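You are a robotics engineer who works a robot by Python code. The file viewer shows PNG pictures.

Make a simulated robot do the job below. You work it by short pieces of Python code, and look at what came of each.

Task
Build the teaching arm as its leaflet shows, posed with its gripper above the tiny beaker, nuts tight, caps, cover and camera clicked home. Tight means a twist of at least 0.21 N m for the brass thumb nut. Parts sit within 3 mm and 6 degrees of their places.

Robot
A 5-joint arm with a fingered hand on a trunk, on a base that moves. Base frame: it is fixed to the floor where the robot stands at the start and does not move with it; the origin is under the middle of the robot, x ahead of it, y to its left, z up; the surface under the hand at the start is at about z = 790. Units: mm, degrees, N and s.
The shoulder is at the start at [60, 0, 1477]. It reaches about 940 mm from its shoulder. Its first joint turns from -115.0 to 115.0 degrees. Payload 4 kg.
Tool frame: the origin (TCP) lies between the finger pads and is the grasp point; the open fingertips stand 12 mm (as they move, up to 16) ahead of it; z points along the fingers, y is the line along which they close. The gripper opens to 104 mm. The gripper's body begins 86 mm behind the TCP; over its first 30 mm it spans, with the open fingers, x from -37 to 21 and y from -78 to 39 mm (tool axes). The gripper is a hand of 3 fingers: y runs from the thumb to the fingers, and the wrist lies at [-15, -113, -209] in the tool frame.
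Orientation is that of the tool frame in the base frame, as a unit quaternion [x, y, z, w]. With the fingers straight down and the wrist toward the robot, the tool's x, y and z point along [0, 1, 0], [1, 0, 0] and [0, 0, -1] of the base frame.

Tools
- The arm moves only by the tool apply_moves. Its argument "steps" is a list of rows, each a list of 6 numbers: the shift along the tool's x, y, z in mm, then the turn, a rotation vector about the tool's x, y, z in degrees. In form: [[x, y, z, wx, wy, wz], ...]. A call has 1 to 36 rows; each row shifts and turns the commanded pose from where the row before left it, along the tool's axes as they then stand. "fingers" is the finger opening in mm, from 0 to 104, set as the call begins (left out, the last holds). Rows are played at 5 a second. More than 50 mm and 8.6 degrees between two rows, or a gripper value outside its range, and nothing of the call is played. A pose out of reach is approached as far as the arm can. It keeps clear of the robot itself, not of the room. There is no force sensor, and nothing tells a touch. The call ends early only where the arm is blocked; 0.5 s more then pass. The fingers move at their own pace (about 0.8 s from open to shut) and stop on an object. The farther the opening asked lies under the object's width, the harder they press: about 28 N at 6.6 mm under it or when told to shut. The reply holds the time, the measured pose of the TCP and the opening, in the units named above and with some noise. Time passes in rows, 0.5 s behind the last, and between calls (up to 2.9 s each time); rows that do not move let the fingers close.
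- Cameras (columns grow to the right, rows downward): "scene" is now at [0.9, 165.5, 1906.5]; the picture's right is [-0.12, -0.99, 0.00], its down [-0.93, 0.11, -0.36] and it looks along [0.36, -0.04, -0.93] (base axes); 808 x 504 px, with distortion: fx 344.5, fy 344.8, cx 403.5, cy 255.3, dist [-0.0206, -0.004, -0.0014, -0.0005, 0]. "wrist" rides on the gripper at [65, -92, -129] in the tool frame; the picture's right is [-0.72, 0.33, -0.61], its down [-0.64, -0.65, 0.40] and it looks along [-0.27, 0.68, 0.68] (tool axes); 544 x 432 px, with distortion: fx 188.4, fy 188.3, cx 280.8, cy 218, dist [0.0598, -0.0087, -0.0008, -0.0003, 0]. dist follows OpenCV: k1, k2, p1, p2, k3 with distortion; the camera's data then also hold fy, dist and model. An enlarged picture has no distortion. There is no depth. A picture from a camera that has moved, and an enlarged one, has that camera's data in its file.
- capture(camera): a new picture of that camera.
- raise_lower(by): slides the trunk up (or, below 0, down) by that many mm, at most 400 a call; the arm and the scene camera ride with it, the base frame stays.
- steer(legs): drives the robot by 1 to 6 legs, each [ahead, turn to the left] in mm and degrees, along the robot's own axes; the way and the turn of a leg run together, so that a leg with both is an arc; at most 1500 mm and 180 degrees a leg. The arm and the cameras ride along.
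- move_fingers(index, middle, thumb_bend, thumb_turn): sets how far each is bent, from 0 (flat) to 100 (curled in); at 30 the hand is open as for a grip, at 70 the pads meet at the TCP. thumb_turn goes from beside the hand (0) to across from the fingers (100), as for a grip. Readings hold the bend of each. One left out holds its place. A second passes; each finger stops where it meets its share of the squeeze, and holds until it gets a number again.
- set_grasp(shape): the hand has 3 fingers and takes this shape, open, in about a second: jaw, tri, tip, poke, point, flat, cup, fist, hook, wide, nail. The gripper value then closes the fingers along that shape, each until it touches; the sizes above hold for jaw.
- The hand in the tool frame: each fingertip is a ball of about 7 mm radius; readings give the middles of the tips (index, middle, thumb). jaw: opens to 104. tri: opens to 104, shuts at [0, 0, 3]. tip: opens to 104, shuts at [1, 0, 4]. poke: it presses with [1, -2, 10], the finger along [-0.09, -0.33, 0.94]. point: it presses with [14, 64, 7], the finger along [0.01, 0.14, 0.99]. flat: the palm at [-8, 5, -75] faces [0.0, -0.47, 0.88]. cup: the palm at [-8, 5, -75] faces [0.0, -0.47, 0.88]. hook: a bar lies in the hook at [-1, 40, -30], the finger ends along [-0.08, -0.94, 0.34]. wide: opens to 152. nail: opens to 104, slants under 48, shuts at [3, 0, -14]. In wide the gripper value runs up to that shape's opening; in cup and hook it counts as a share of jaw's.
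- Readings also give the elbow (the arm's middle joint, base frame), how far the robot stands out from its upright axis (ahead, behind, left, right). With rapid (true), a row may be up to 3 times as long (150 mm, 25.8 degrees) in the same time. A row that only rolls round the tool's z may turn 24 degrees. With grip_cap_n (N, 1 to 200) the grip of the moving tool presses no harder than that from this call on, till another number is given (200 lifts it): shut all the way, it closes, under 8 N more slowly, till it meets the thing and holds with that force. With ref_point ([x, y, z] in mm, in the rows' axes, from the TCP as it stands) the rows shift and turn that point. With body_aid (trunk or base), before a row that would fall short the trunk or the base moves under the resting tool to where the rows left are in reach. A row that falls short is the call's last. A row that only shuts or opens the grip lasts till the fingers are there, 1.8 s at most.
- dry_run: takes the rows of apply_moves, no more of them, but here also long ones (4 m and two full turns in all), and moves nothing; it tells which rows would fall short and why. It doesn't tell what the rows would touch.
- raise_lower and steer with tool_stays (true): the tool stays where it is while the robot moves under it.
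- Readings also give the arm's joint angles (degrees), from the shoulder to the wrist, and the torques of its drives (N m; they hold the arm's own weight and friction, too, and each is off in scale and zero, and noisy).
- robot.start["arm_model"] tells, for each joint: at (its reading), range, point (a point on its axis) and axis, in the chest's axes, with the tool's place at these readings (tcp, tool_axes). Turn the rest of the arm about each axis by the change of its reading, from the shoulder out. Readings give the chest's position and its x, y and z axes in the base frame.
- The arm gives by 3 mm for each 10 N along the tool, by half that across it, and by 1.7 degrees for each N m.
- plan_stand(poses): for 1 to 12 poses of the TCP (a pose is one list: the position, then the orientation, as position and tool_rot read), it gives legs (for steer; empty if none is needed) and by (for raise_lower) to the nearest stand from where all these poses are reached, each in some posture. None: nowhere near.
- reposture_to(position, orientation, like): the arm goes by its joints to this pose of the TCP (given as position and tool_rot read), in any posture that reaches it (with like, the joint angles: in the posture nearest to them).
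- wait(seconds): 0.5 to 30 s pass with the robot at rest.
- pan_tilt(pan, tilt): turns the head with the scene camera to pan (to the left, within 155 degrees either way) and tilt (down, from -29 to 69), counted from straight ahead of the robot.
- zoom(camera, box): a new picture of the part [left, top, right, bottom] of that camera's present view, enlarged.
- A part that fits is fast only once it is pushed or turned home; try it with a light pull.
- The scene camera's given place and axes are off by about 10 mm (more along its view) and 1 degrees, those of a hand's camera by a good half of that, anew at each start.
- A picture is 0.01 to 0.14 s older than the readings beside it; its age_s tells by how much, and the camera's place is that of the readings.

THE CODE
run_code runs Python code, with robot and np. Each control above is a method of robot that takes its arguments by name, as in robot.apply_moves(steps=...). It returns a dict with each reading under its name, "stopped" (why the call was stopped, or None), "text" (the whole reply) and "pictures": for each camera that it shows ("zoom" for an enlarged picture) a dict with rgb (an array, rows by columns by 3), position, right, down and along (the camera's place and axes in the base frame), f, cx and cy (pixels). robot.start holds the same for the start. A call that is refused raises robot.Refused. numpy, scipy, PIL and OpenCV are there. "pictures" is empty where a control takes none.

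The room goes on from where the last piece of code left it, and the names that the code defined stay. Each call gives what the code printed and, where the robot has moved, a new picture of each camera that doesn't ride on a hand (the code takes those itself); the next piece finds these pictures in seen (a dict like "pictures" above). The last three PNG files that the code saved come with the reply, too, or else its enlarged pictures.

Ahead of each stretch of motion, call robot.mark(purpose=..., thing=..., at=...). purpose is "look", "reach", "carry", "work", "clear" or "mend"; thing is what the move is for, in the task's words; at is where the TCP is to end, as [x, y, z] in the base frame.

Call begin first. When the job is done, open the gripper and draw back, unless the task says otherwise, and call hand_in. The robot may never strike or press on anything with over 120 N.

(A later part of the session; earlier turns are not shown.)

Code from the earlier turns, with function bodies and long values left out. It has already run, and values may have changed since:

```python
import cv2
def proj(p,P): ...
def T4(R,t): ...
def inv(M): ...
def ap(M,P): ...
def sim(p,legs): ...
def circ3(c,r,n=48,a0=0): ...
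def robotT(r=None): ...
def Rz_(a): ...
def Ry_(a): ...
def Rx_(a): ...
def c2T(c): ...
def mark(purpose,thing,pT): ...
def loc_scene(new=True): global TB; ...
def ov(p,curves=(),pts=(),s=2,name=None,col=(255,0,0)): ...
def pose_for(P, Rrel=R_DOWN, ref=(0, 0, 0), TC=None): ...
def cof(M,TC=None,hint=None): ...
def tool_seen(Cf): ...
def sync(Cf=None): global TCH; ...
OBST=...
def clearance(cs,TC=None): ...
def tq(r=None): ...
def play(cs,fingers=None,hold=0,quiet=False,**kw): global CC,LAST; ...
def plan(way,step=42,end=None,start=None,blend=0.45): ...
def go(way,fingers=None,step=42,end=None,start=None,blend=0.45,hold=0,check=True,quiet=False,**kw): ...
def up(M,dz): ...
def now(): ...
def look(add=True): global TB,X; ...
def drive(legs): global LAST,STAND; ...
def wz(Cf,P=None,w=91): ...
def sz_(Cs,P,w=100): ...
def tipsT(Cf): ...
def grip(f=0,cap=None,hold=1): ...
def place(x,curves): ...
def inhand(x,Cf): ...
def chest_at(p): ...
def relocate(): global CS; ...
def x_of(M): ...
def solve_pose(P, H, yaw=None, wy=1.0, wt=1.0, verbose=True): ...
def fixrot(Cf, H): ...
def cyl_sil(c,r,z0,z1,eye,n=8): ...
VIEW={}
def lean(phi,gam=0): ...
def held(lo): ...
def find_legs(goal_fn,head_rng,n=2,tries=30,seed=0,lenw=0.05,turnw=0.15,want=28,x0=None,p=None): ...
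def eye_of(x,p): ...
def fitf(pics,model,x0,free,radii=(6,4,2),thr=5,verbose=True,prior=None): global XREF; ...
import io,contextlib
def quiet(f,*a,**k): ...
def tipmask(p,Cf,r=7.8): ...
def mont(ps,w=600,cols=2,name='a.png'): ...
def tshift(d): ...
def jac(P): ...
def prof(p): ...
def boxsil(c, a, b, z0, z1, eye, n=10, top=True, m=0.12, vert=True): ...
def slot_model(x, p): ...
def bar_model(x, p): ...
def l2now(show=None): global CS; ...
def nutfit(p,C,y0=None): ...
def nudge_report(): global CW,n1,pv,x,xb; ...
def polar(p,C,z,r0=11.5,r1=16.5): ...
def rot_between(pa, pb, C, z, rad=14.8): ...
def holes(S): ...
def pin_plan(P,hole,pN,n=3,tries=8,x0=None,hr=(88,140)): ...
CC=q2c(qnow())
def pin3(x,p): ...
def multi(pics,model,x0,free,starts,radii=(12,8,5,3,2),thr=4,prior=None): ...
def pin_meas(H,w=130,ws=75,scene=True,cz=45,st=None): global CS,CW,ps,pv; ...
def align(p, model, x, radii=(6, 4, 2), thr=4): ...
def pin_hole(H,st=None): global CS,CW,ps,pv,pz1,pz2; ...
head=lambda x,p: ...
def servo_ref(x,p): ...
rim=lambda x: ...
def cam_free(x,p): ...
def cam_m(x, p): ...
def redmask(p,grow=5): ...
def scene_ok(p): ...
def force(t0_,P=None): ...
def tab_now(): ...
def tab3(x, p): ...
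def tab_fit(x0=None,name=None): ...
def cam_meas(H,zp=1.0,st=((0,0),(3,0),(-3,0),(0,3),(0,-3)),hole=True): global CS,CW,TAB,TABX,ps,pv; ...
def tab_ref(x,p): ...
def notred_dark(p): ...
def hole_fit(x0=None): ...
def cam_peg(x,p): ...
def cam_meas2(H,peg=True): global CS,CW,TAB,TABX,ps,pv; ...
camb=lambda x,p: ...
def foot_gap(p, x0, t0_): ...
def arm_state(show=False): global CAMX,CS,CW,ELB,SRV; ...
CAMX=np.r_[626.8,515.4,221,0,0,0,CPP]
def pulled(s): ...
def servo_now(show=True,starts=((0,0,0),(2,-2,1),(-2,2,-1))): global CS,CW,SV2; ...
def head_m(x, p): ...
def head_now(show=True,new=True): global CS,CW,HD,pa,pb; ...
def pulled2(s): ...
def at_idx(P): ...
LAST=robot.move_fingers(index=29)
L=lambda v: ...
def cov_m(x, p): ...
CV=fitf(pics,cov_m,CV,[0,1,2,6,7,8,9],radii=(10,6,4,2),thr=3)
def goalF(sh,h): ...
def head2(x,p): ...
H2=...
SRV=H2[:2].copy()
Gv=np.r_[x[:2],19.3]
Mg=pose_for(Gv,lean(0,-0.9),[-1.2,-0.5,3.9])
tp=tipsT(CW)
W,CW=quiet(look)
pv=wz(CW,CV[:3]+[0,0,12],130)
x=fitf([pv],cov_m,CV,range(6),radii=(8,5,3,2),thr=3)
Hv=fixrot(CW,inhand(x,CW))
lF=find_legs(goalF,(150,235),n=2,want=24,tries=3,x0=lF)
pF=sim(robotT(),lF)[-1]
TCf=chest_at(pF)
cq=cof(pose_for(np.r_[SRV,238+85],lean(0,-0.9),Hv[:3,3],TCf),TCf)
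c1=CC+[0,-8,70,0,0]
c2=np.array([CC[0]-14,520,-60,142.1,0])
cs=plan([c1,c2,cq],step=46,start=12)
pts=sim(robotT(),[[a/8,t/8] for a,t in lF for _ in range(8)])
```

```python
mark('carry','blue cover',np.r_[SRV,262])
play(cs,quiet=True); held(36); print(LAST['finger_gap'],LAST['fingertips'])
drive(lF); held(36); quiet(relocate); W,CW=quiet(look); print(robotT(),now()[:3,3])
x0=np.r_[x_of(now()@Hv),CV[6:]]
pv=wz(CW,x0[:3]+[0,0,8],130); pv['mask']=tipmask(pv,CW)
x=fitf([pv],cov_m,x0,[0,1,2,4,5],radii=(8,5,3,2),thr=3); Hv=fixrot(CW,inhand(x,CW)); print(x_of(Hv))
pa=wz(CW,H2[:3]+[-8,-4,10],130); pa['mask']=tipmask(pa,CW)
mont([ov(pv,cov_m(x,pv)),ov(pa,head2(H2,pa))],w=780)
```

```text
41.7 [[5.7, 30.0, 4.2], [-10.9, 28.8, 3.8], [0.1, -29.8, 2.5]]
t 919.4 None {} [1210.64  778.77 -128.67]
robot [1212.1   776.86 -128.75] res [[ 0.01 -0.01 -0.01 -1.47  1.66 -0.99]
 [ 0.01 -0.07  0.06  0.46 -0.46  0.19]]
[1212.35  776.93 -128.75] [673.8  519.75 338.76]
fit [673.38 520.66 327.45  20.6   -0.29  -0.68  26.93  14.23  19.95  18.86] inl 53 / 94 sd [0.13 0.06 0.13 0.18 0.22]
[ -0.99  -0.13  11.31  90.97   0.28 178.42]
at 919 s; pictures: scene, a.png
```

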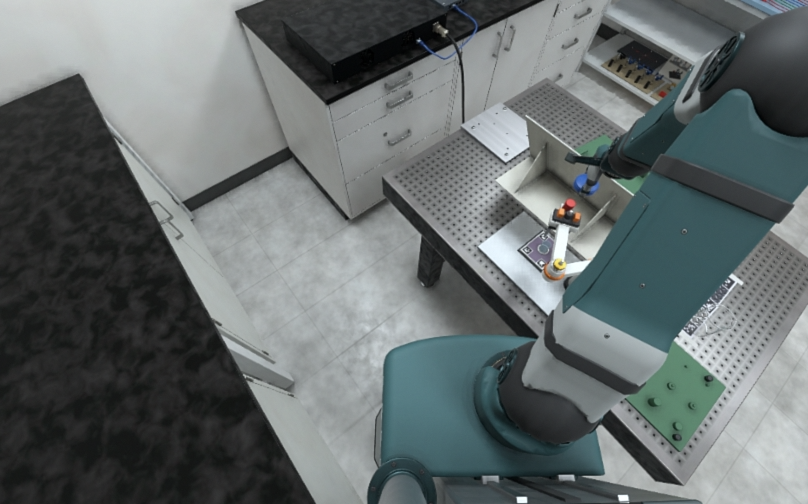

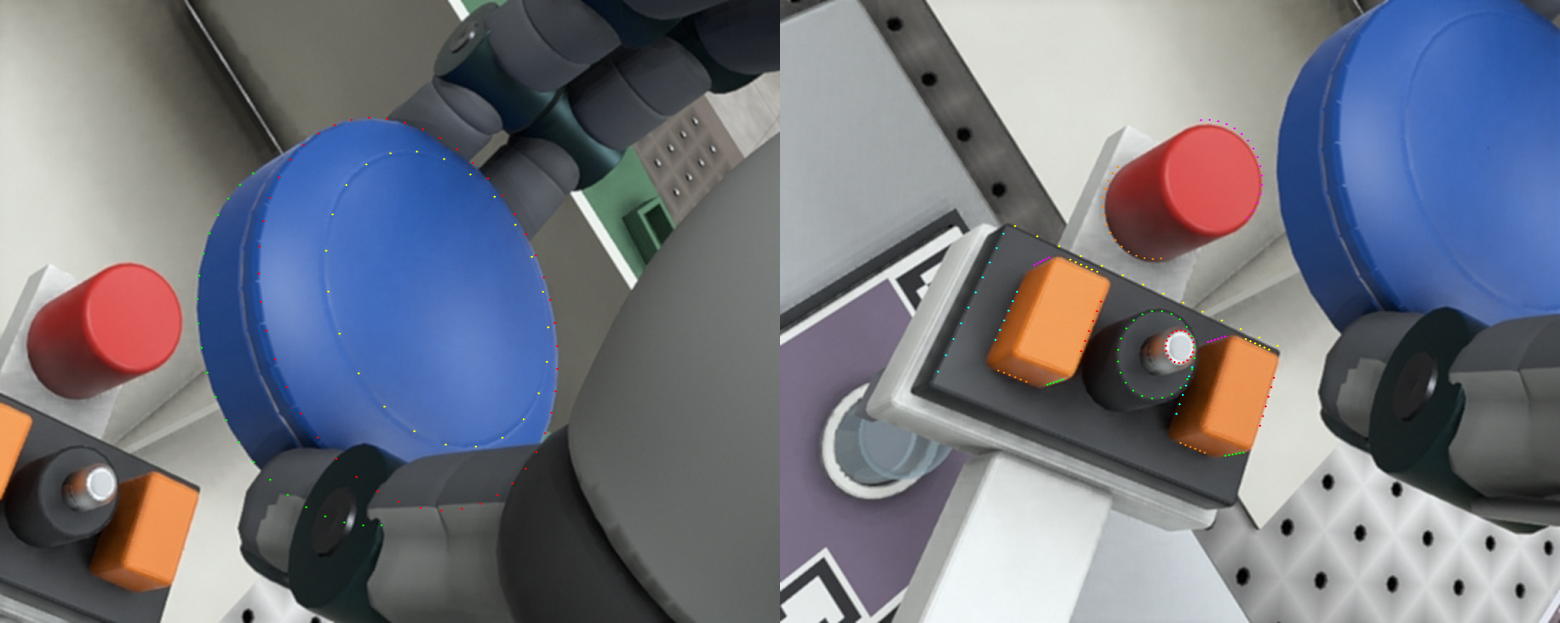

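```python
CS=quiet(loc_scene)[1]
pa=wz(CW,H2[:3]+[-8,-4,10],100); pa['mask']=tipmask(pa,CW); pb=sz_(CS,H2[:3]+[-8,-4,10],36); VIEW['head']+= [pa,pb]
def shaft_m(x,p):
    # origin: shaft top centre; top radius, shaft radius, drop to the boss, boss top radius
    rs,r,d,rb=x[6:10]; eye=eye_of(x,p); steep=np.hypot(*eye[:2])<0.2*eye[2]
    cv=[circ3([0,0,0],rs,20),circ3([0,0,-d],rb,24)]+([circ3([0,0,-1],r,20)] if steep else cyl_sil([0,0],r,-d+1,-2,eye,8))
    return place(x[:6],cv)
SH_=np.r_[H2[:2],H2[2]+H2[8],0,0,0,3.0,3.6,9.7,8.25]
SH_=fitf(VIEW['head'],shaft_m,SH_,[0,1,2,6,7,8,9],radii=(4,3,2),thr=4)
for p in VIEW['head']: fitf([p],shaft_m,SH_,[0,1],radii=(4,3,2),thr=4)
def crop(p,im,P,w):
    u_=(proj(p,P)*2).astype(int); return cv2.copyMakeBorder(im,w,w,w,w,0)[u_[1]:u_[1]+2*w,u_[0]:u_[0]+2*w]
mont([crop(p,ov(p,shaft_m(SH_,p)),SH_[:3]-[0,0,5],170) for p in VIEW['head']],w=600)
```

```text
fit [673.78 531.   237.83   0.     0.     0.     2.99   3.72   9.52   8.24] inl 191 / 244 sd [0.03 0.02 0.06 0.02 0.03 0.07 0.02]
fit [673.89 530.96 237.83   0.     0.     0.     2.99   3.72   9.52   8.24] inl 44 / 64 sd [0.03 0.02]
fit [673.76 530.89 237.83   0.     0.     0.     2.99   3.72   9.52   8.24] inl 51 / 60 sd [0.03 0.03]
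fit [673.79 531.07 237.83   0.     0.     0.     2.99   3.72   9.52   8.24] inl 53 / 60 sd [0.04 0.03]
fit [673.65 531.22 237.83   0.     0.     0.     2.99   3.72   9.52   8.24] inl 44 / 60 sd [0.05 0.03]
at 919 s; pictures: a.png
```

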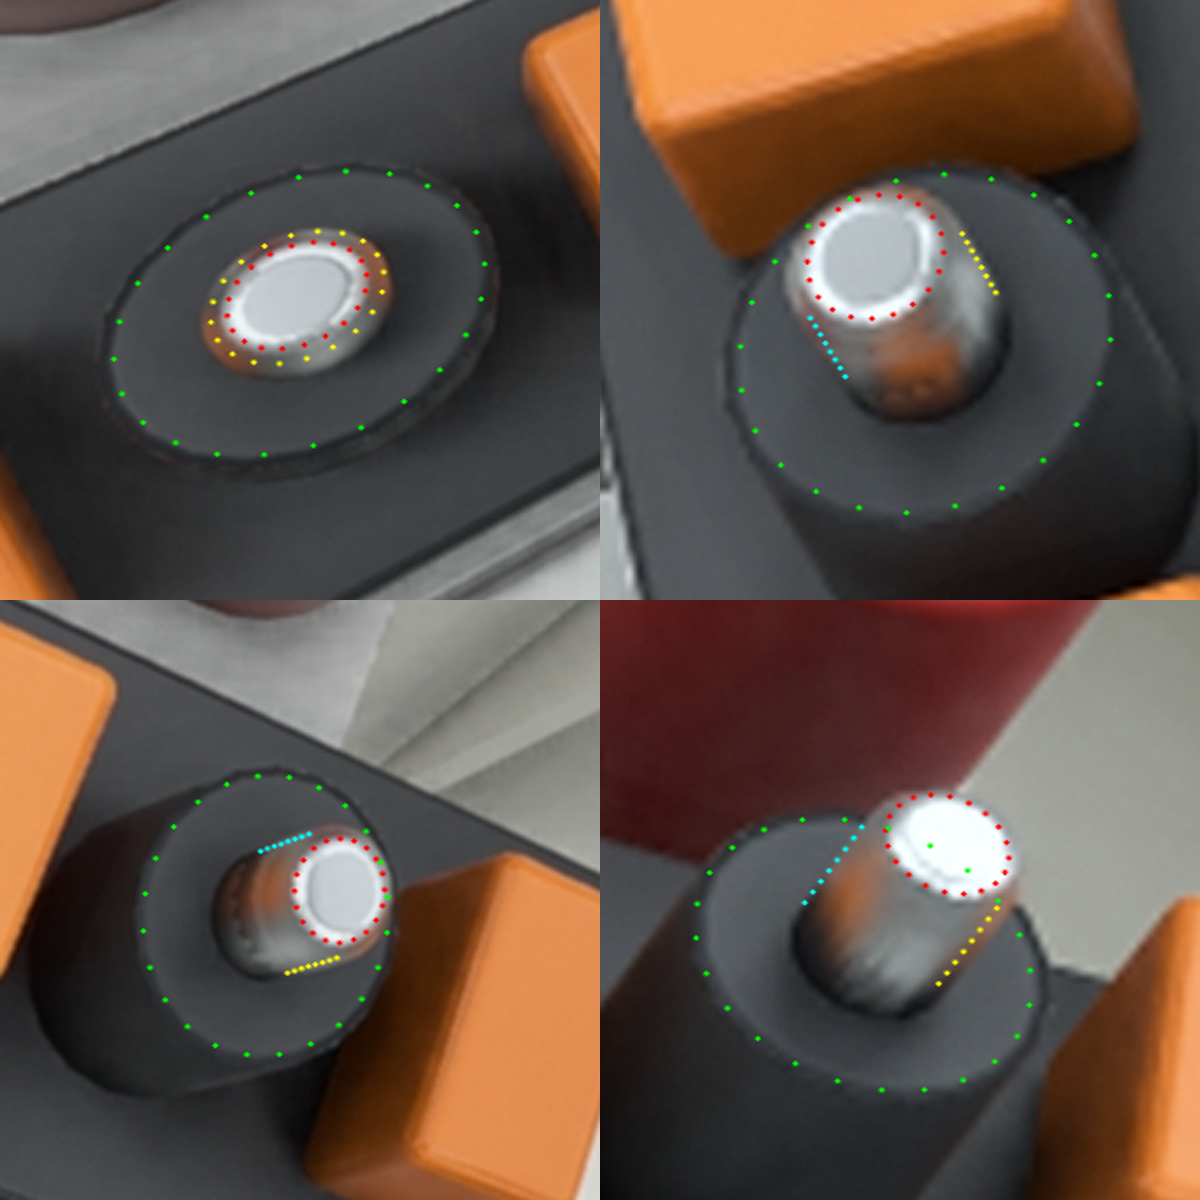

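```python
def flange_m(x,p):
    a,b,t=x[6:9]; eye=eye_of(x,p)
    return place(x[:6],boxsil([0,0],a,b,-t,0,eye,n=14,m=0.1,vert=False))
def phead_m(x,p): return place(x[:6],boxsil([0,0],x[6],x[7],-x[8],0,eye_of(x,p),n=8,m=0.22,vert=True))
FL=np.r_[SH_[:2],212.8,-57.6,0,0,69.57,32.65,12.5]
FL=fitf(VIEW['head'],flange_m,FL,[0,1,2,3,4,5,6,7,8],radii=(6,4,2),thr=4,prior=[1,1,1,2,.5,.5,.5,.5,.5])
PH=[]
for sg in (1,-1):
    x0=np.r_[SH_[:2]+sg*21*Rz_(-57.6)[:2,0],228.1,-57.6,0,0,12,19.7,15]
    PH.append(fitf(VIEW['head'],phead_m,x0,[0,1,2,3,6,7,8],radii=(6,4,2),thr=4,prior=[1,1,1,2,.5,.5,.5,.5,.5]))
mont([ov(p,flange_m(FL,p)+phead_m(PH[0],p)+phead_m(PH[1],p)) for p in VIEW['head']],w=760)
```

```text
fit [673.91 531.   212.63 -58.31   0.18   0.56  69.44  33.41  11.92] inl 192 / 224 sd [0.03 0.02 0.09 0.05 0.18 0.12 0.05 0.05 0.13]
fit [684.81 513.66 227.52 -57.58   0.     0.    12.44  19.49  14.62] inl 171 / 192 sd [0.02 0.02 0.05 0.23 0.04 0.04 0.1 ]
fit [662.44 548.54 227.47 -58.03   0.     0.    12.17  19.57  14.5 ] inl 172 / 192 sd [0.03 0.02 0.06 0.2  0.04 0.03 0.08]
at 919 s; pictures: a.png
```

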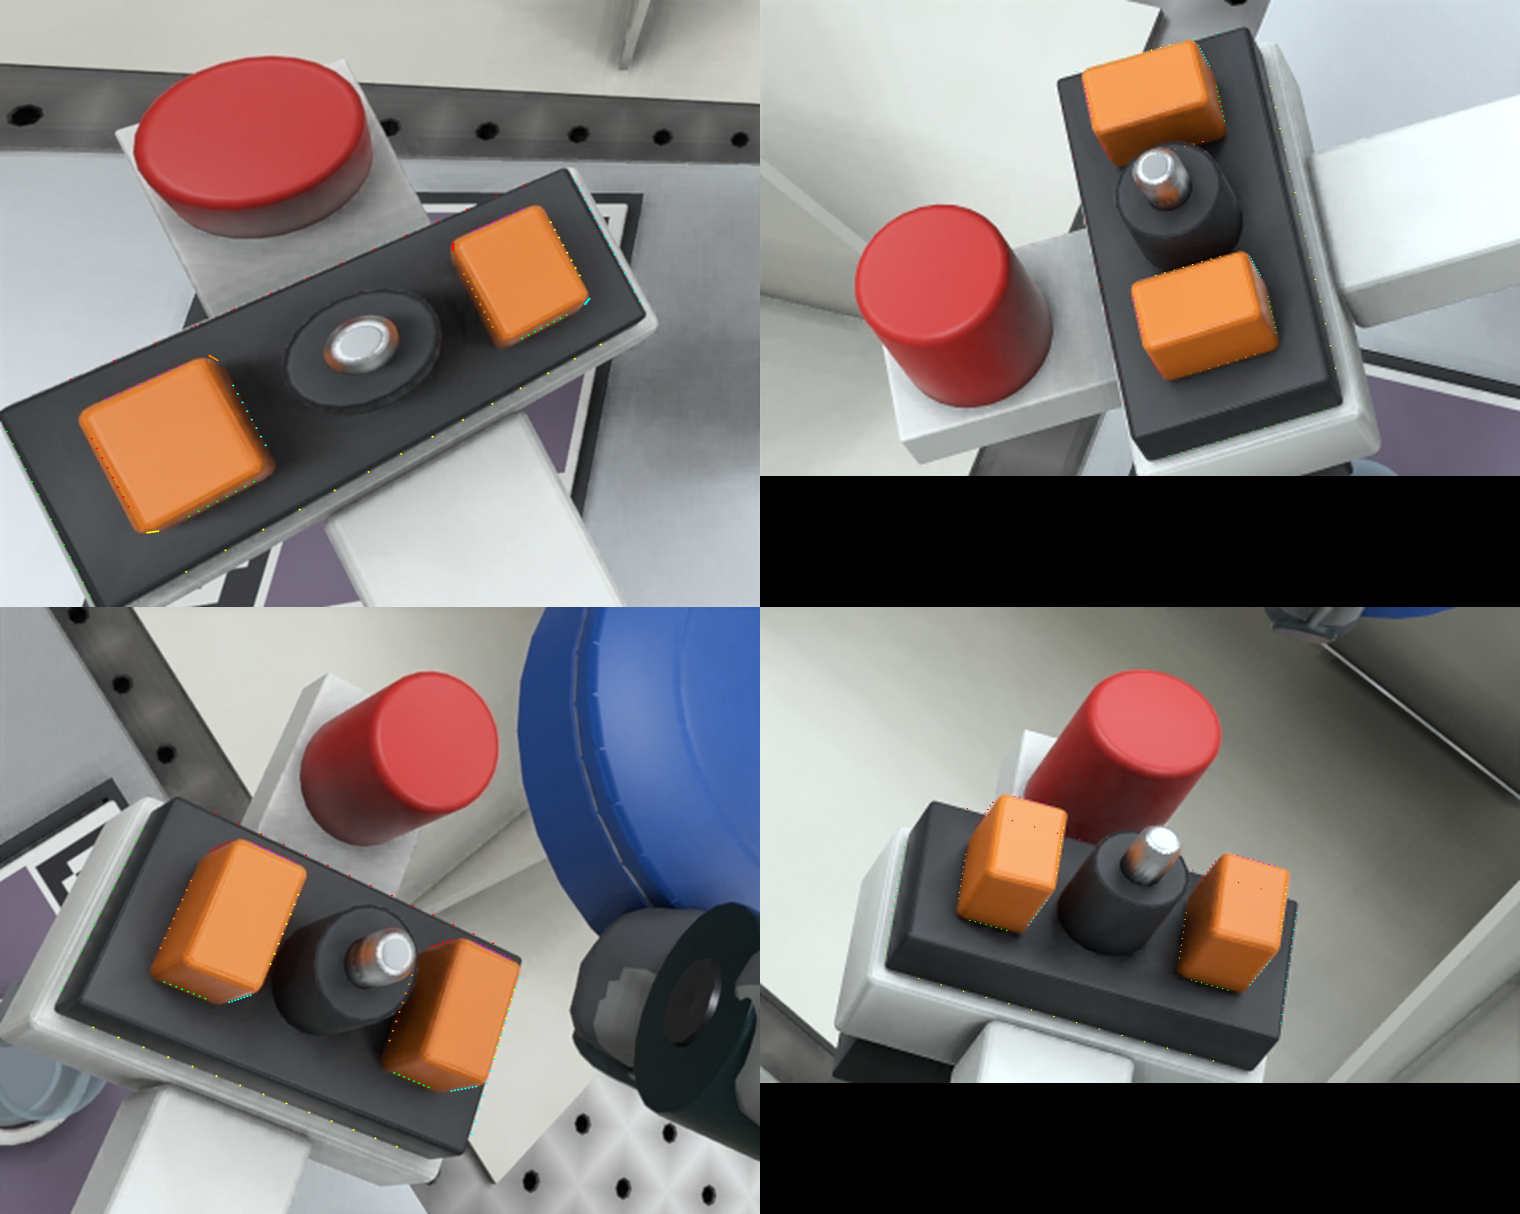

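```python
OBST['servo']=np.vstack([place(np.r_[SH_[:2],212,-58,0,0],[np.array([(a,b,c) for a in np.linspace(-36,36,9) for b in (-19,0,19) for c in (0,-32)]+[(a,b,16) for a in (-27,-15,15,27) for b in (-10,10)]+[(0,0,25)])])[0],circ3(CAMX[:3],13,10)])
# in-hand pose from both cameras
x0=np.r_[x_of(now()@Hv),CV[6:]]; pv=wz(CW,x0[:3]+[0,0,8],110); pv['mask']=tipmask(pv,CW); ps=sz_(CS,x0[:3]+[0,0,8],36); ps['mask']=tipmask(ps,CW,9)
x=fitf([pv,ps],cov_m,x0,[0,1,2,4,5],radii=(6,4,3,2),thr=3); mont([ov(pv,cov_m(x,pv)),ov(ps,cov_m(x,ps))],w=780); Hv=fixrot(CW,inhand(x,CW)); print(x_of(Hv))
M=solve_pose(SH_[:3]+[0,0,4.5],Hv); print(cof(M),CC,clearance(plan([up(M,30),M],step=30,end=6)))
```

```text
fit [673.3  520.76 327.34  20.6   -0.25  -0.9   26.93  14.23  19.95  18.86] inl 72 / 188 sd [0.11 0.03 0.09 0.11 0.15]
[ -1.13  -0.09  11.42  90.97   0.24 178.2 ]
part [673.78 531.   242.33  19.98  -0.    -0.  ] hand tilt [-0.27 -1.8 ]
[-30.65 416.86 -82.03 141.2   -0.43] [-29.68 424.56   4.77 142.1   -0.  ] {'leaflet': (112, 'palm'), 'link2': (96, 'palm'), 'servo': (58, 'palm')}
at 919 s; pictures: a.png
```

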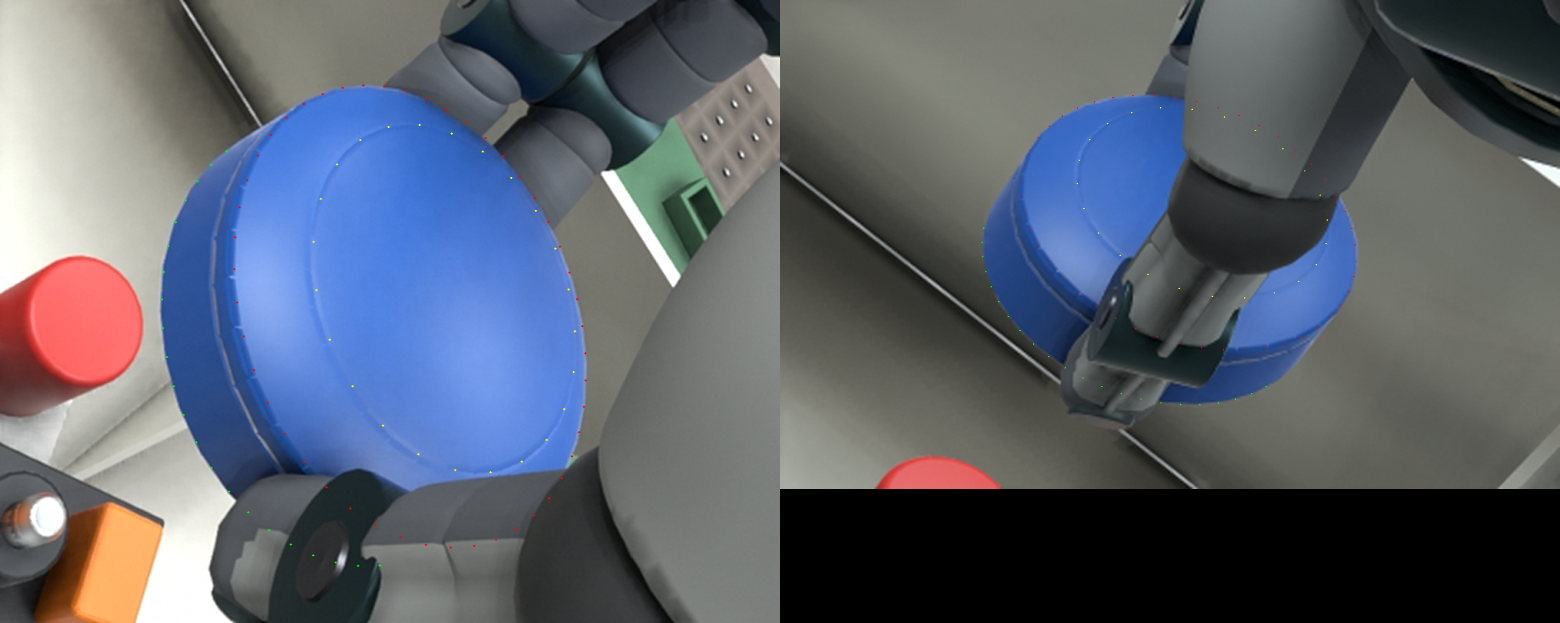

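```python
go([up(M,32),M],step=30,end=5,quiet=True,hold=1); held(36)
def bluemask(p,grow=5):
    im=p['rgb'].astype(int); m=(im[...,2]>im[...,0]+25)&(im[...,2]>im[...,1]+12)
    return cv2.dilate(m.astype(np.uint8),np.ones((2*grow+1,)*2,np.uint8))>0
def refs(x,p): return flange_m(FL,p)+phead_m(PH[0],p)+phead_m(PH[1],p)
def cov_meas(al=True,show=True):
    global CW,CS,Hv,pv,ps
    W,CW=quiet(look,False); CS=quiet(loc_scene)[1]
    x0=np.r_[x_of(now()@Hv),CV[6:]]; P=np.r_[SH_[:2],232]
    pv=wz(CW,P,150); ps=sz_(CS,P,42); out=[]
    for p,r_ in ((pv,7.8),(ps,9)):
        tm=tipmask(p,CW,r_)
        if al:
            p['mask']=tm|bluemask(p); p=align(p,refs,None)
        p['mask']=tm; out.append(p)
    pv,ps=out
    x=fitf([pv,ps],cov_m,x0,[0,1,2,4,5],radii=(8,6,4,3,2),thr=3)
    for p in out: fitf([p],cov_m,x,[0,1],radii=(4,3,2),thr=3)
    if show: mont([ov(p,cov_m(x,p)+refs(0,p)) for p in out],w=780)
    Hv=inv(now())@T4(Rz_(x[3])@Rx_(x[4])@Ry_(x[5]),x[:3]); print('cover - shaft',x[:3]-SH_[:3],'tilt',x[4:6],'in hand',x_of(inhand(x,CW))); return x
x=cov_meas()
```

```text
align [0.29 0.09]
align [0.2  0.02]
fit [674.17 531.84 242.27  19.97  -0.07  -0.09  26.93  14.23  19.95  18.86] inl 78 / 188 sd [0.12 0.05 0.1  0.17 0.22]
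fit [674.26 531.81 242.27  19.97  -0.07  -0.09  26.93  14.23  19.95  18.86] inl 53 / 94 sd [0.04 0.03]
fit [674.04 531.89 242.27  19.97  -0.07  -0.09  26.93  14.23  19.95  18.86] inl 26 / 94 sd [0.06 0.06]
cover - shaft [0.39 0.84 4.44] tilt [-0.07 -0.09] in hand [ -0.58  -0.14  11.41  91.22   0.77 178.19]
at 921 s; pictures: scene, a.png
```

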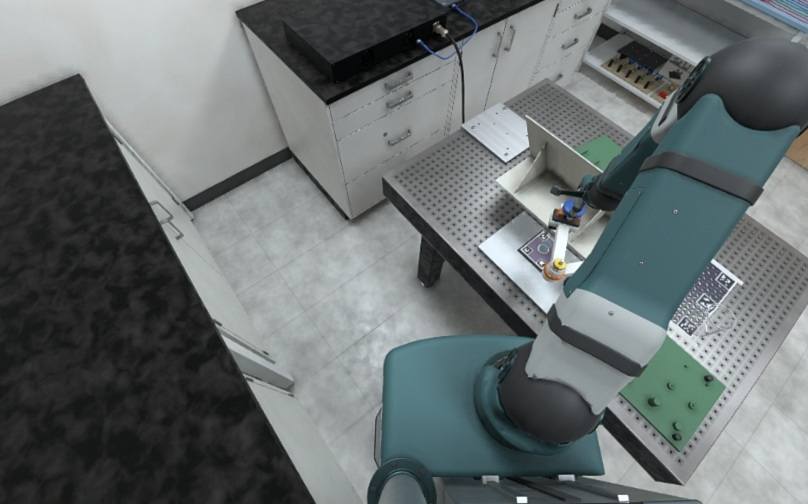

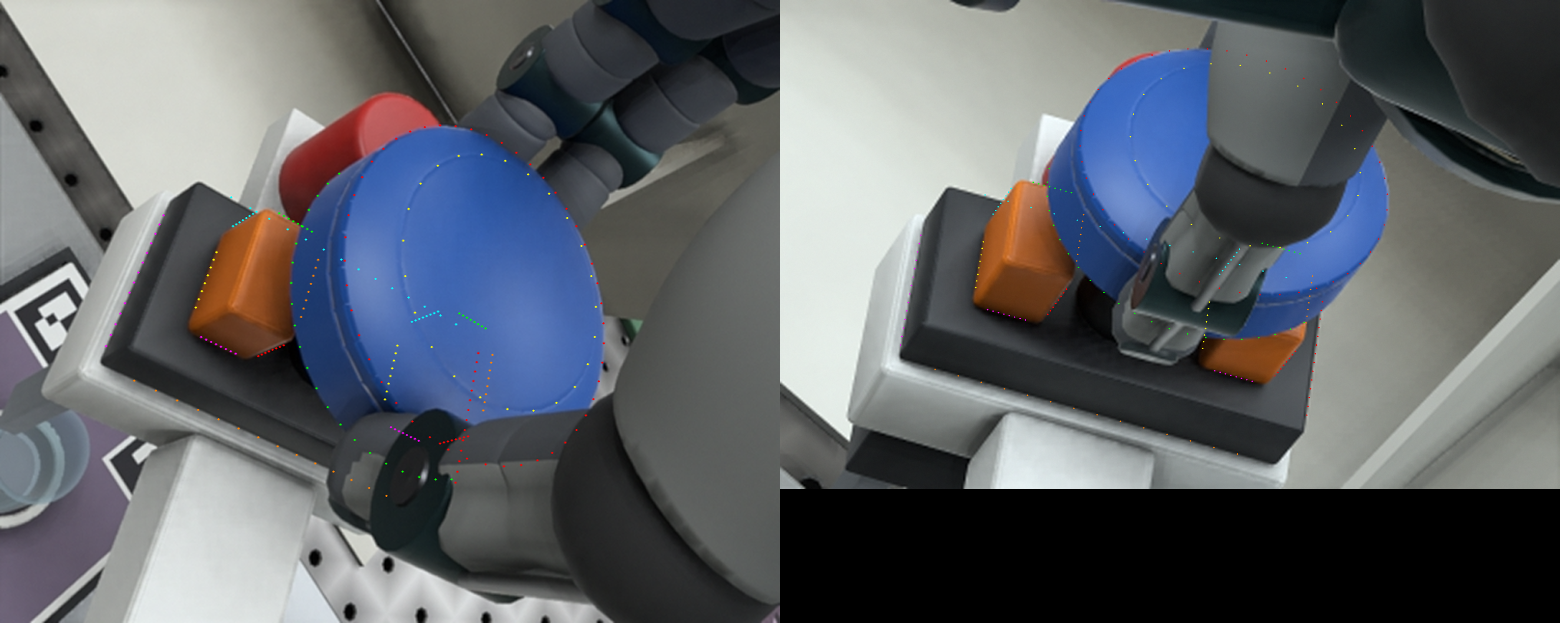

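```python
play([CC,cof(tshift([-0.2,-0.4,-1.8])),cof(tshift([-0.35,-0.7,-3.2]))],quiet=True,hold=1); t0=tq().copy(); x=cov_meas()
```

```text
align [0.29 0.11]
align [0.22 0.03]
fit [673.23 530.71 238.92  20.03  -0.17  -0.26  26.93  14.23  19.95  18.86] inl 77 / 188 sd [0.11 0.04 0.09 0.14 0.21]
fit [673.3  530.71 238.92  20.03  -0.17  -0.26  26.93  14.23  19.95  18.86] inl 49 / 94 sd [0.04 0.04]
fit [673.14 530.72 238.92  20.03  -0.17  -0.26  26.93  14.23  19.95  18.86] inl 29 / 94 sd [0.05 0.04]
cover - shaft [-0.56 -0.3   1.09] tilt [-0.17 -0.26] in hand [ -0.52  -0.23  11.36  91.19   0.84 178.06]
at 922 s; pictures: scene, a.png
```

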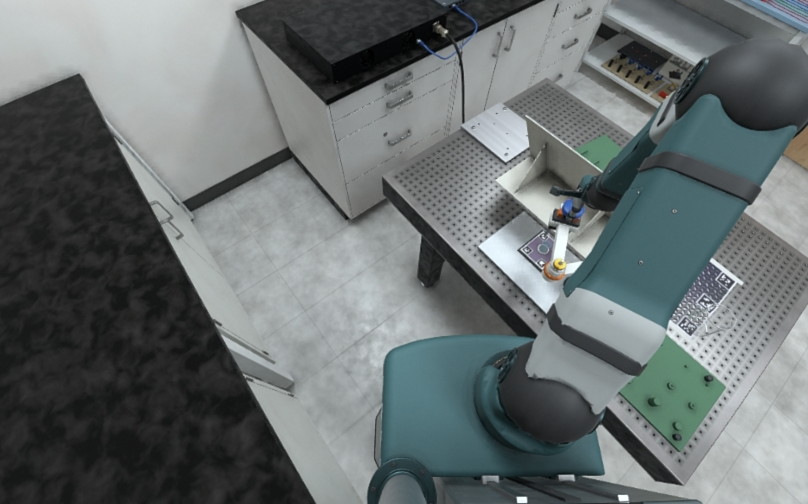

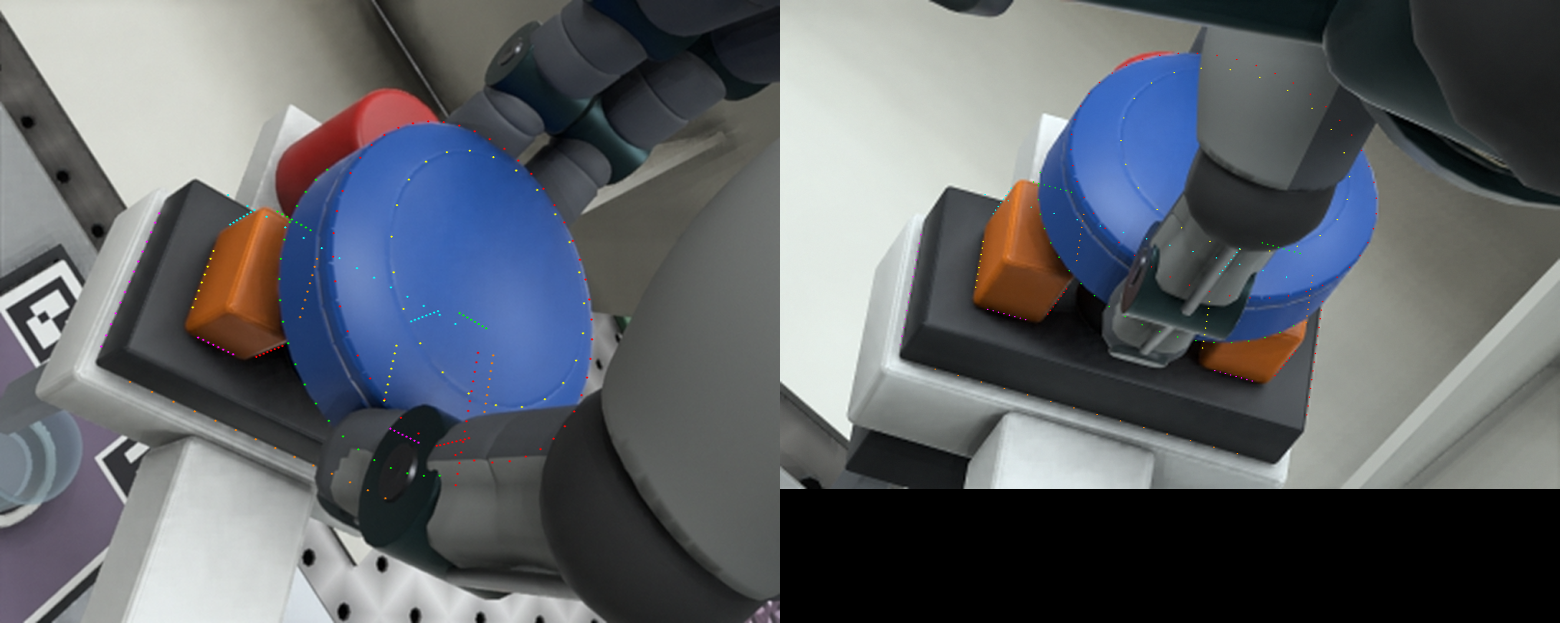

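```python
play([CC]+[cof(tshift(d)) for d in ([0.45,0.15,-0.4],[0.5,0.2,-1.6],[0.5,0.2,-3.2],[0.5,0.2,-5.2])],quiet=True,hold=1); print('F',force(t0),LAST['fingertips']); x=cov_meas()
```

```text
F [ 0.29 -0.48  0.34] [[5.7, 30.0, 4.2], [-10.9, 28.8, 3.8], [0.1, -29.8, 2.5]]
align [0.45 0.07]
align [0.21 0.05]
fit [673.31 530.59 233.73  20.03  -0.24  -0.32  26.93  14.23  19.95  18.86] inl 77 / 188 sd [0.1  0.04 0.08 0.13 0.18]
fit [673.39 530.59 233.73  20.03  -0.24  -0.32  26.93  14.23  19.95  18.86] inl 52 / 94 sd [0.04 0.04]
fit [673.25 530.63 233.73  20.03  -0.24  -0.32  26.93  14.23  19.95  18.86] inl 26 / 94 sd [0.05 0.04]
cover - shaft [-0.48 -0.41 -4.1 ] tilt [-0.24 -0.32] in hand [ -0.41  -0.32  11.47  91.2    0.89 178.06]
at 923 s; pictures: scene, a.png
```

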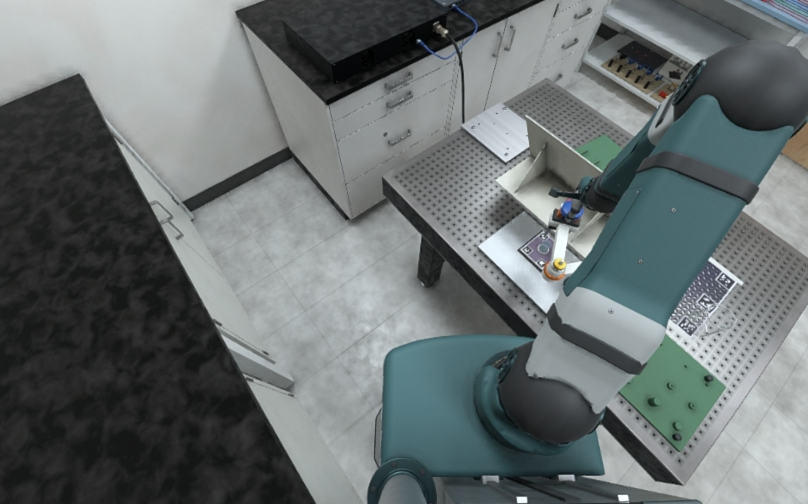

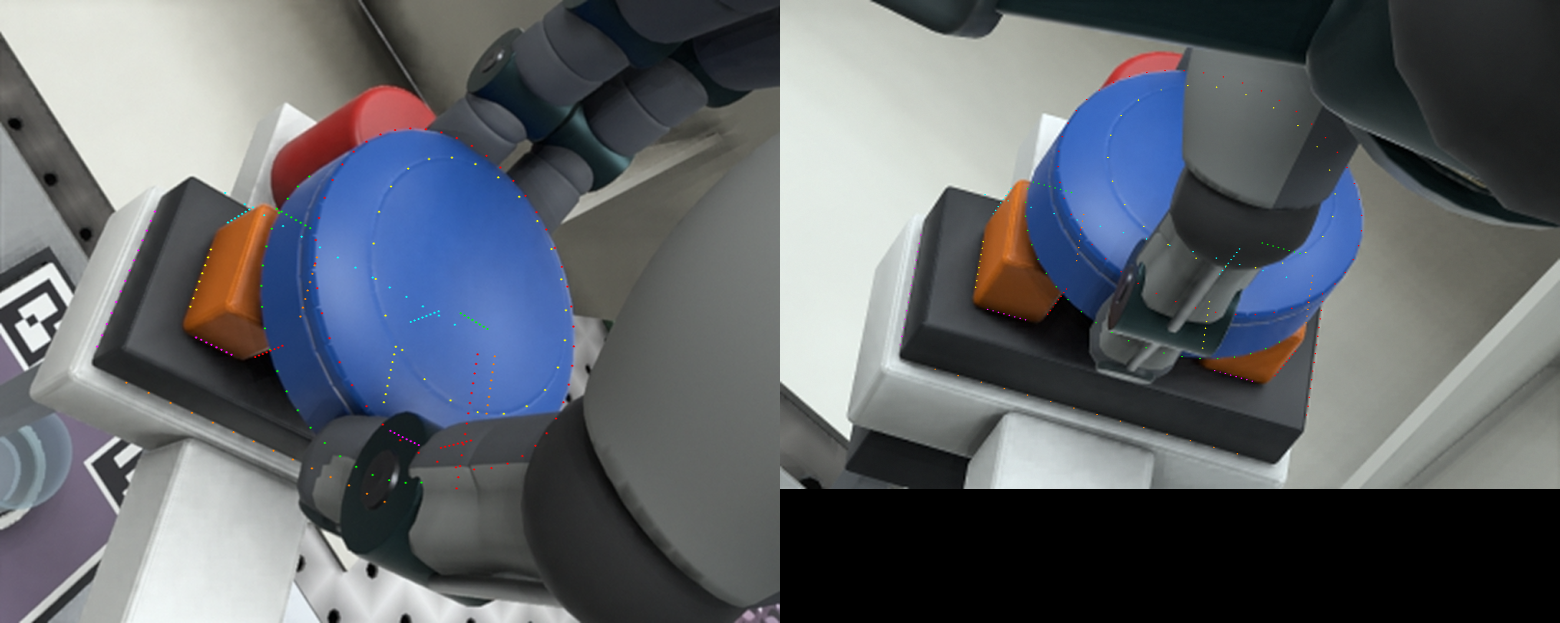

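```python
mark('work','blue cover',now()[:3,3]+[0,0,-15])
def cov_rel(show=True):
    # servo (with pins) and cover fitted in the raw pictures: cover's pose in the servo's frame
    global CW,CS,pv,ps,SVD
    W,CW=quiet(look,False); CS=quiet(loc_scene)[1]
    P=np.r_[SH_[:2],230]; pv=wz(CW,P,150); ps=sz_(CS,P,42); S0_=np.r_[SH_[:2],228.3]
    def sv(v,p):
        R=Rx_(v[4])@Ry_(v[5])@Rz_(v[3]); return [(c-S0_)@R.T+S0_+v[:3] for c in refs(0,p)]
    tms=[tipmask(pv,CW),tipmask(ps,CW,9)]
    for p,tm in zip((pv,ps),tms): p['mask']=tm|bluemask(p)
    b_=io.StringIO()
    with contextlib.redirect_stdout(b_):
        SVD=multi([pv,ps],sv,SVD,range(6),[np.r_[0,0,z_,0,0,0] for z_ in (0,-1.5,1.5)],radii=(8,6,4,3,2),prior=[1,1,3,1,1,1])
        for p,tm in zip((pv,ps),tms): p['mask']=tm
        x0=np.r_[S0_+SVD[:3],0,SVD[4],SVD[5],CV[6:]]
        x=multi([pv,ps],cov_m,x0,[0,1,2,4,5],[np.r_[0,0,z_,0,0,0] for z_ in (0,1.5,3)],radii=(8,6,4,3,2),thr=3)
    print('servo moved',SVD,'cover rel',x[:3]-S0_-SVD[:3],'tilt',x[4:6],'in hand',x_of(inhand(x,CW))[:3],[l.split('inl')[1][:10] for l in b_.getvalue().split('\n') if 'inl' in l])
    if show: mont([ov(p,cov_m(x,p)+sv(SVD,p)) for p in (pv,ps)],w=780)
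    return x
SVD=np.zeros(6); Pn0=now()[:3,3].copy()
play([CC]+[cof(tshift(d)) for d in ([0.2,0.2,-2.5],[0.3,0.25,-4.8],[0.3,0.25,-6.5])],quiet=True,hold=1); print('F',force(t0),LAST['fingertips']); x=cov_rel()
```

```text
F [ 1.28 -0.42 -0.67] [[5.7, 30.0, 4.2], [-10.9, 28.8, 3.8], [0.1, -29.8, 2.5]]
servo moved [-0.25  0.41 -0.13  0.2  -1.03  0.42] cover rel [ 0.2  -0.25  1.51] tilt [-0.19 -0.29] in hand [-0.51 -0.5  10.71] [' 105 / 304', ' 75 / 188 ']
at 924 s; pictures: scene, a.png
```

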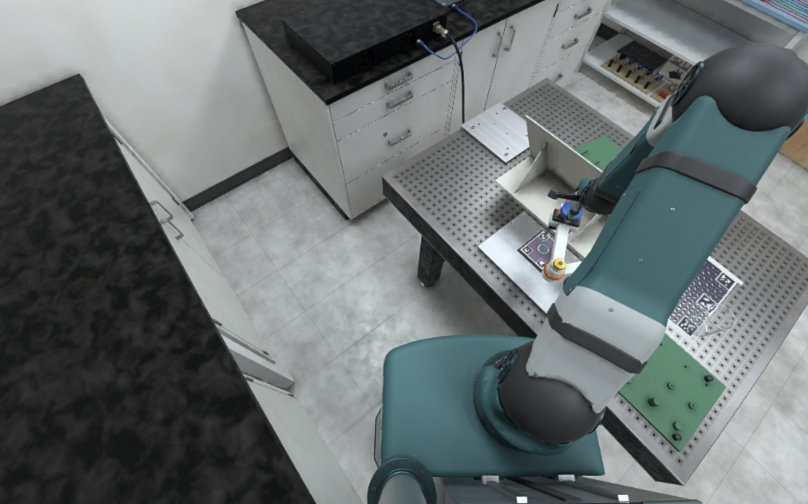

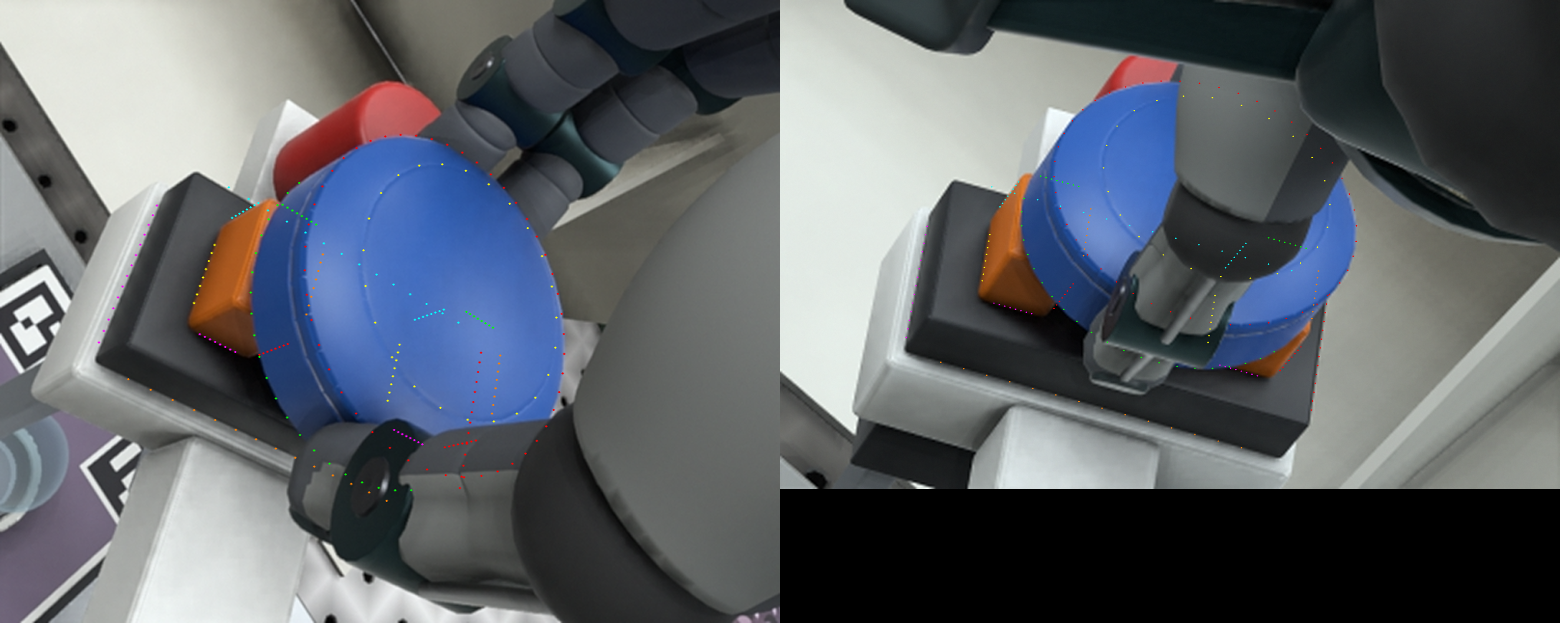

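```python
Pn1=now()[:3,3].copy()
play([CC]+[cof(tshift([0,0,z_])) for z_ in (-2.5,-5,-7)],quiet=True,hold=1); print('F',force(t0),(tq()-t0)/jac(now()[:3,3])[:,2],LAST['fingertips']); x=cov_rel()
```

```text
F [ 2.55  3.46 -7.52] [-33469.47     -9.6     -14.48    -15.1     -32.27] [[5.7, 30.0, 4.2], [-10.9, 28.8, 3.8], [0.3, -29.5, 2.2]]
servo moved [-0.2   0.38 -0.53 -0.06 -0.9   0.71] cover rel [-0.49 -0.44  0.03] tilt [-0.22 -0.64] in hand [-0.41 -0.37 10.  ] [' 109 / 304', ' 79 / 188 ']
at 925 s; pictures: scene, a.png
```

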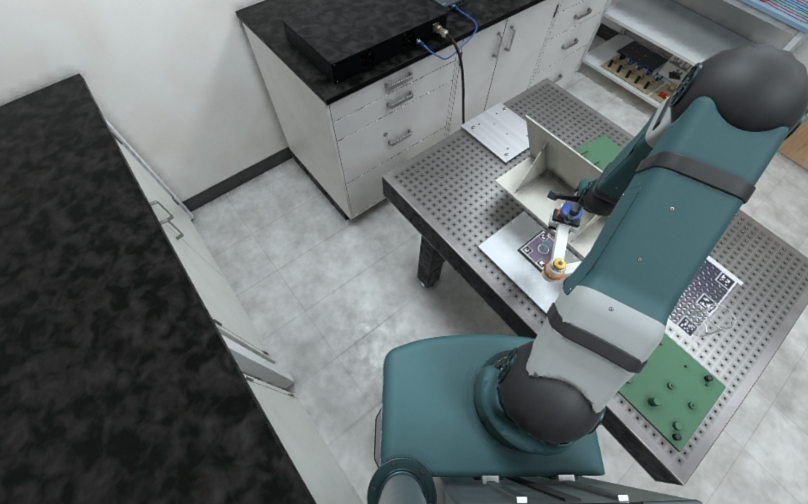

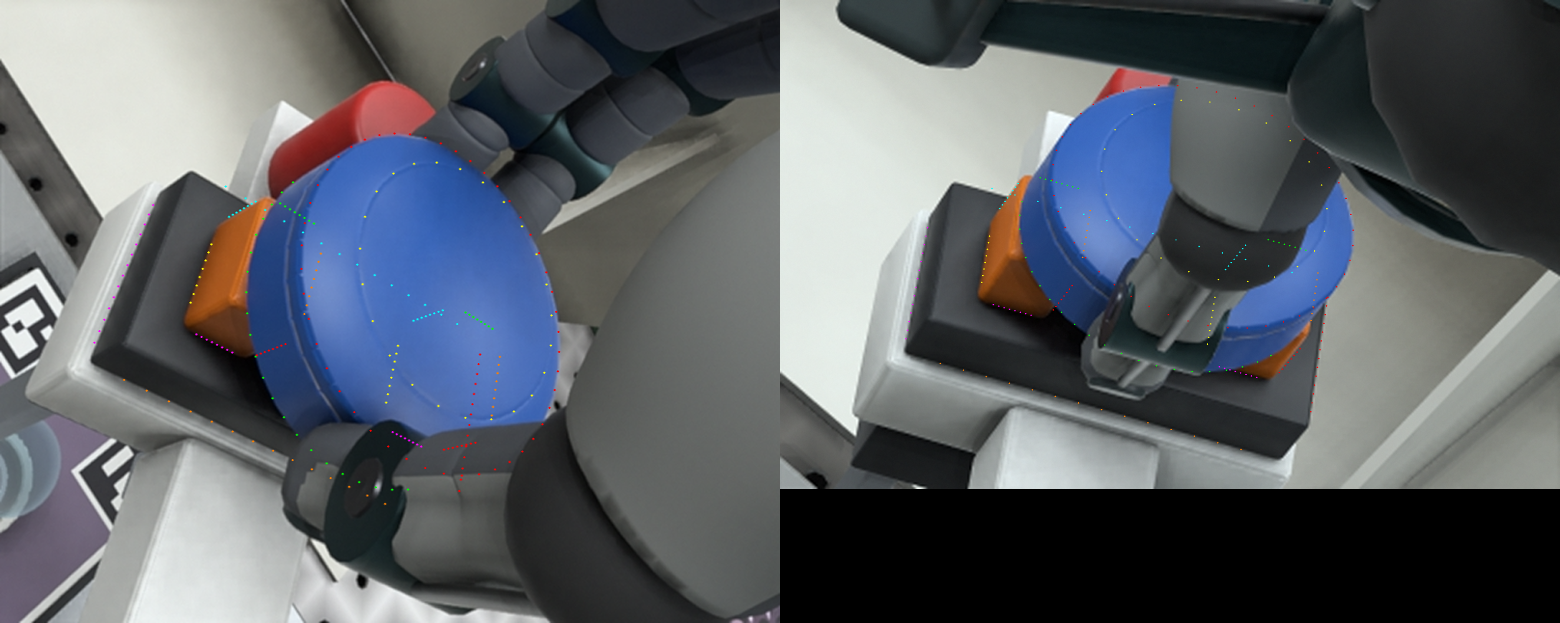

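```python
play([CC]+[cof(tshift([0,0,z_])) for z_ in (-2.2,-4.2)],quiet=True,hold=1); print('F',force(t0),(tq()-t0)/jac(now()[:3,3])[:,2],LAST['fingertips']); x=cov_rel(False); picP=(pv,ps)
zs=tool_seen(CW)[2,3]; print('tool seen z',zs,'commanded',now()[2,3])
```

```text
F [  3.66   3.33 -11.4 ] [-25381.      -14.09    -20.37    -22.86    -38.72] [[4.3, 29.8, 3.8], [-10.9, 28.8, 3.8], [0.3, -29.5, 2.2]]
servo moved [-0.78  0.42 -1.18 -0.16 -0.75  0.55] cover rel [-0.23 -0.38  0.2 ] tilt [-0.09 -0.89] in hand [-0.44 -0.42  9.54] [' 114 / 304', ' 76 / 188 ']
tool seen z 236.87147187396636 commanded 236.87147187396636
at 925 s; pictures: scene, 5361_zoom.png, 5362_zoom.png, 5363_zoom.png
```

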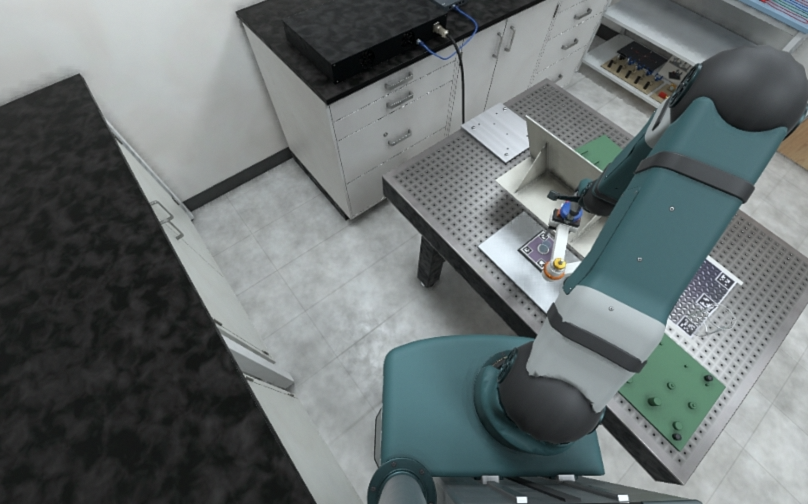

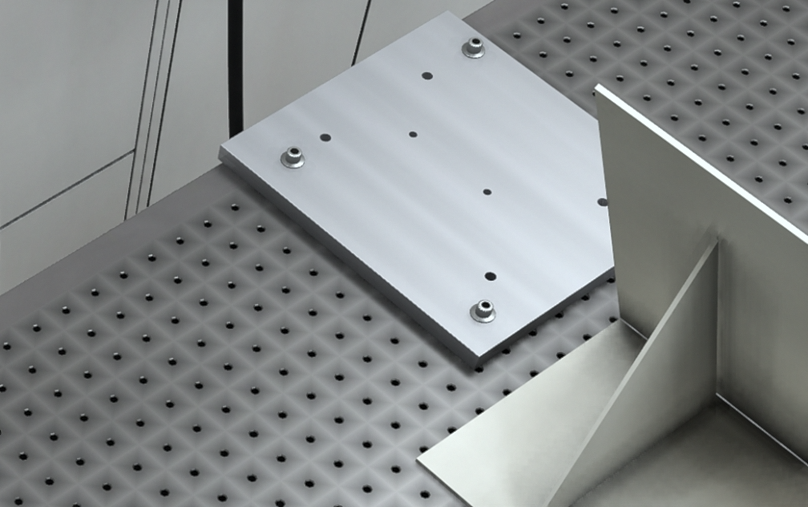

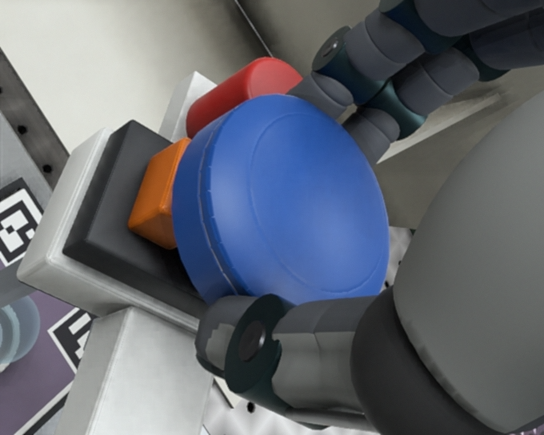

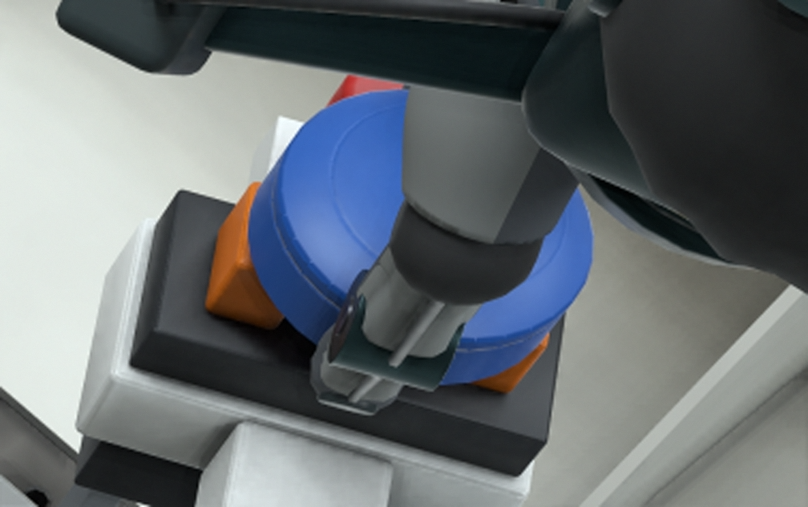

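```python
play([CC]+[cof(tshift([0,0,z_])) for z_ in (3.5,7,9.2,10)],quiet=True,hold=1); print('F',force(t0),(tq()-t0)/jac(now()[:3,3])[:,2],LAST['fingertips']); SVD[:]=0; x=cov_rel(); print(tool_seen(CW)[:3,3]); picN=(pv,ps)
```

```text
F [ 2.94 -1.94 -1.31] [43510.35    -2.48    -5.24    -4.34     0.  ] [[4.3, 29.8, 3.8], [-10.9, 28.8, 3.8], [0.3, -29.5, 2.2]]
servo moved [-0.56  0.64 -0.54  0.01 -0.67  0.33] cover rel [-0.01 -0.29  0.53] tilt [-0.24 -0.64] in hand [-0.76 -0.35 10.5 ] [' 115 / 304', ' 78 / 188 ']
[673.52 530.52 238.78]
at 927 s; pictures: scene, a.png
```

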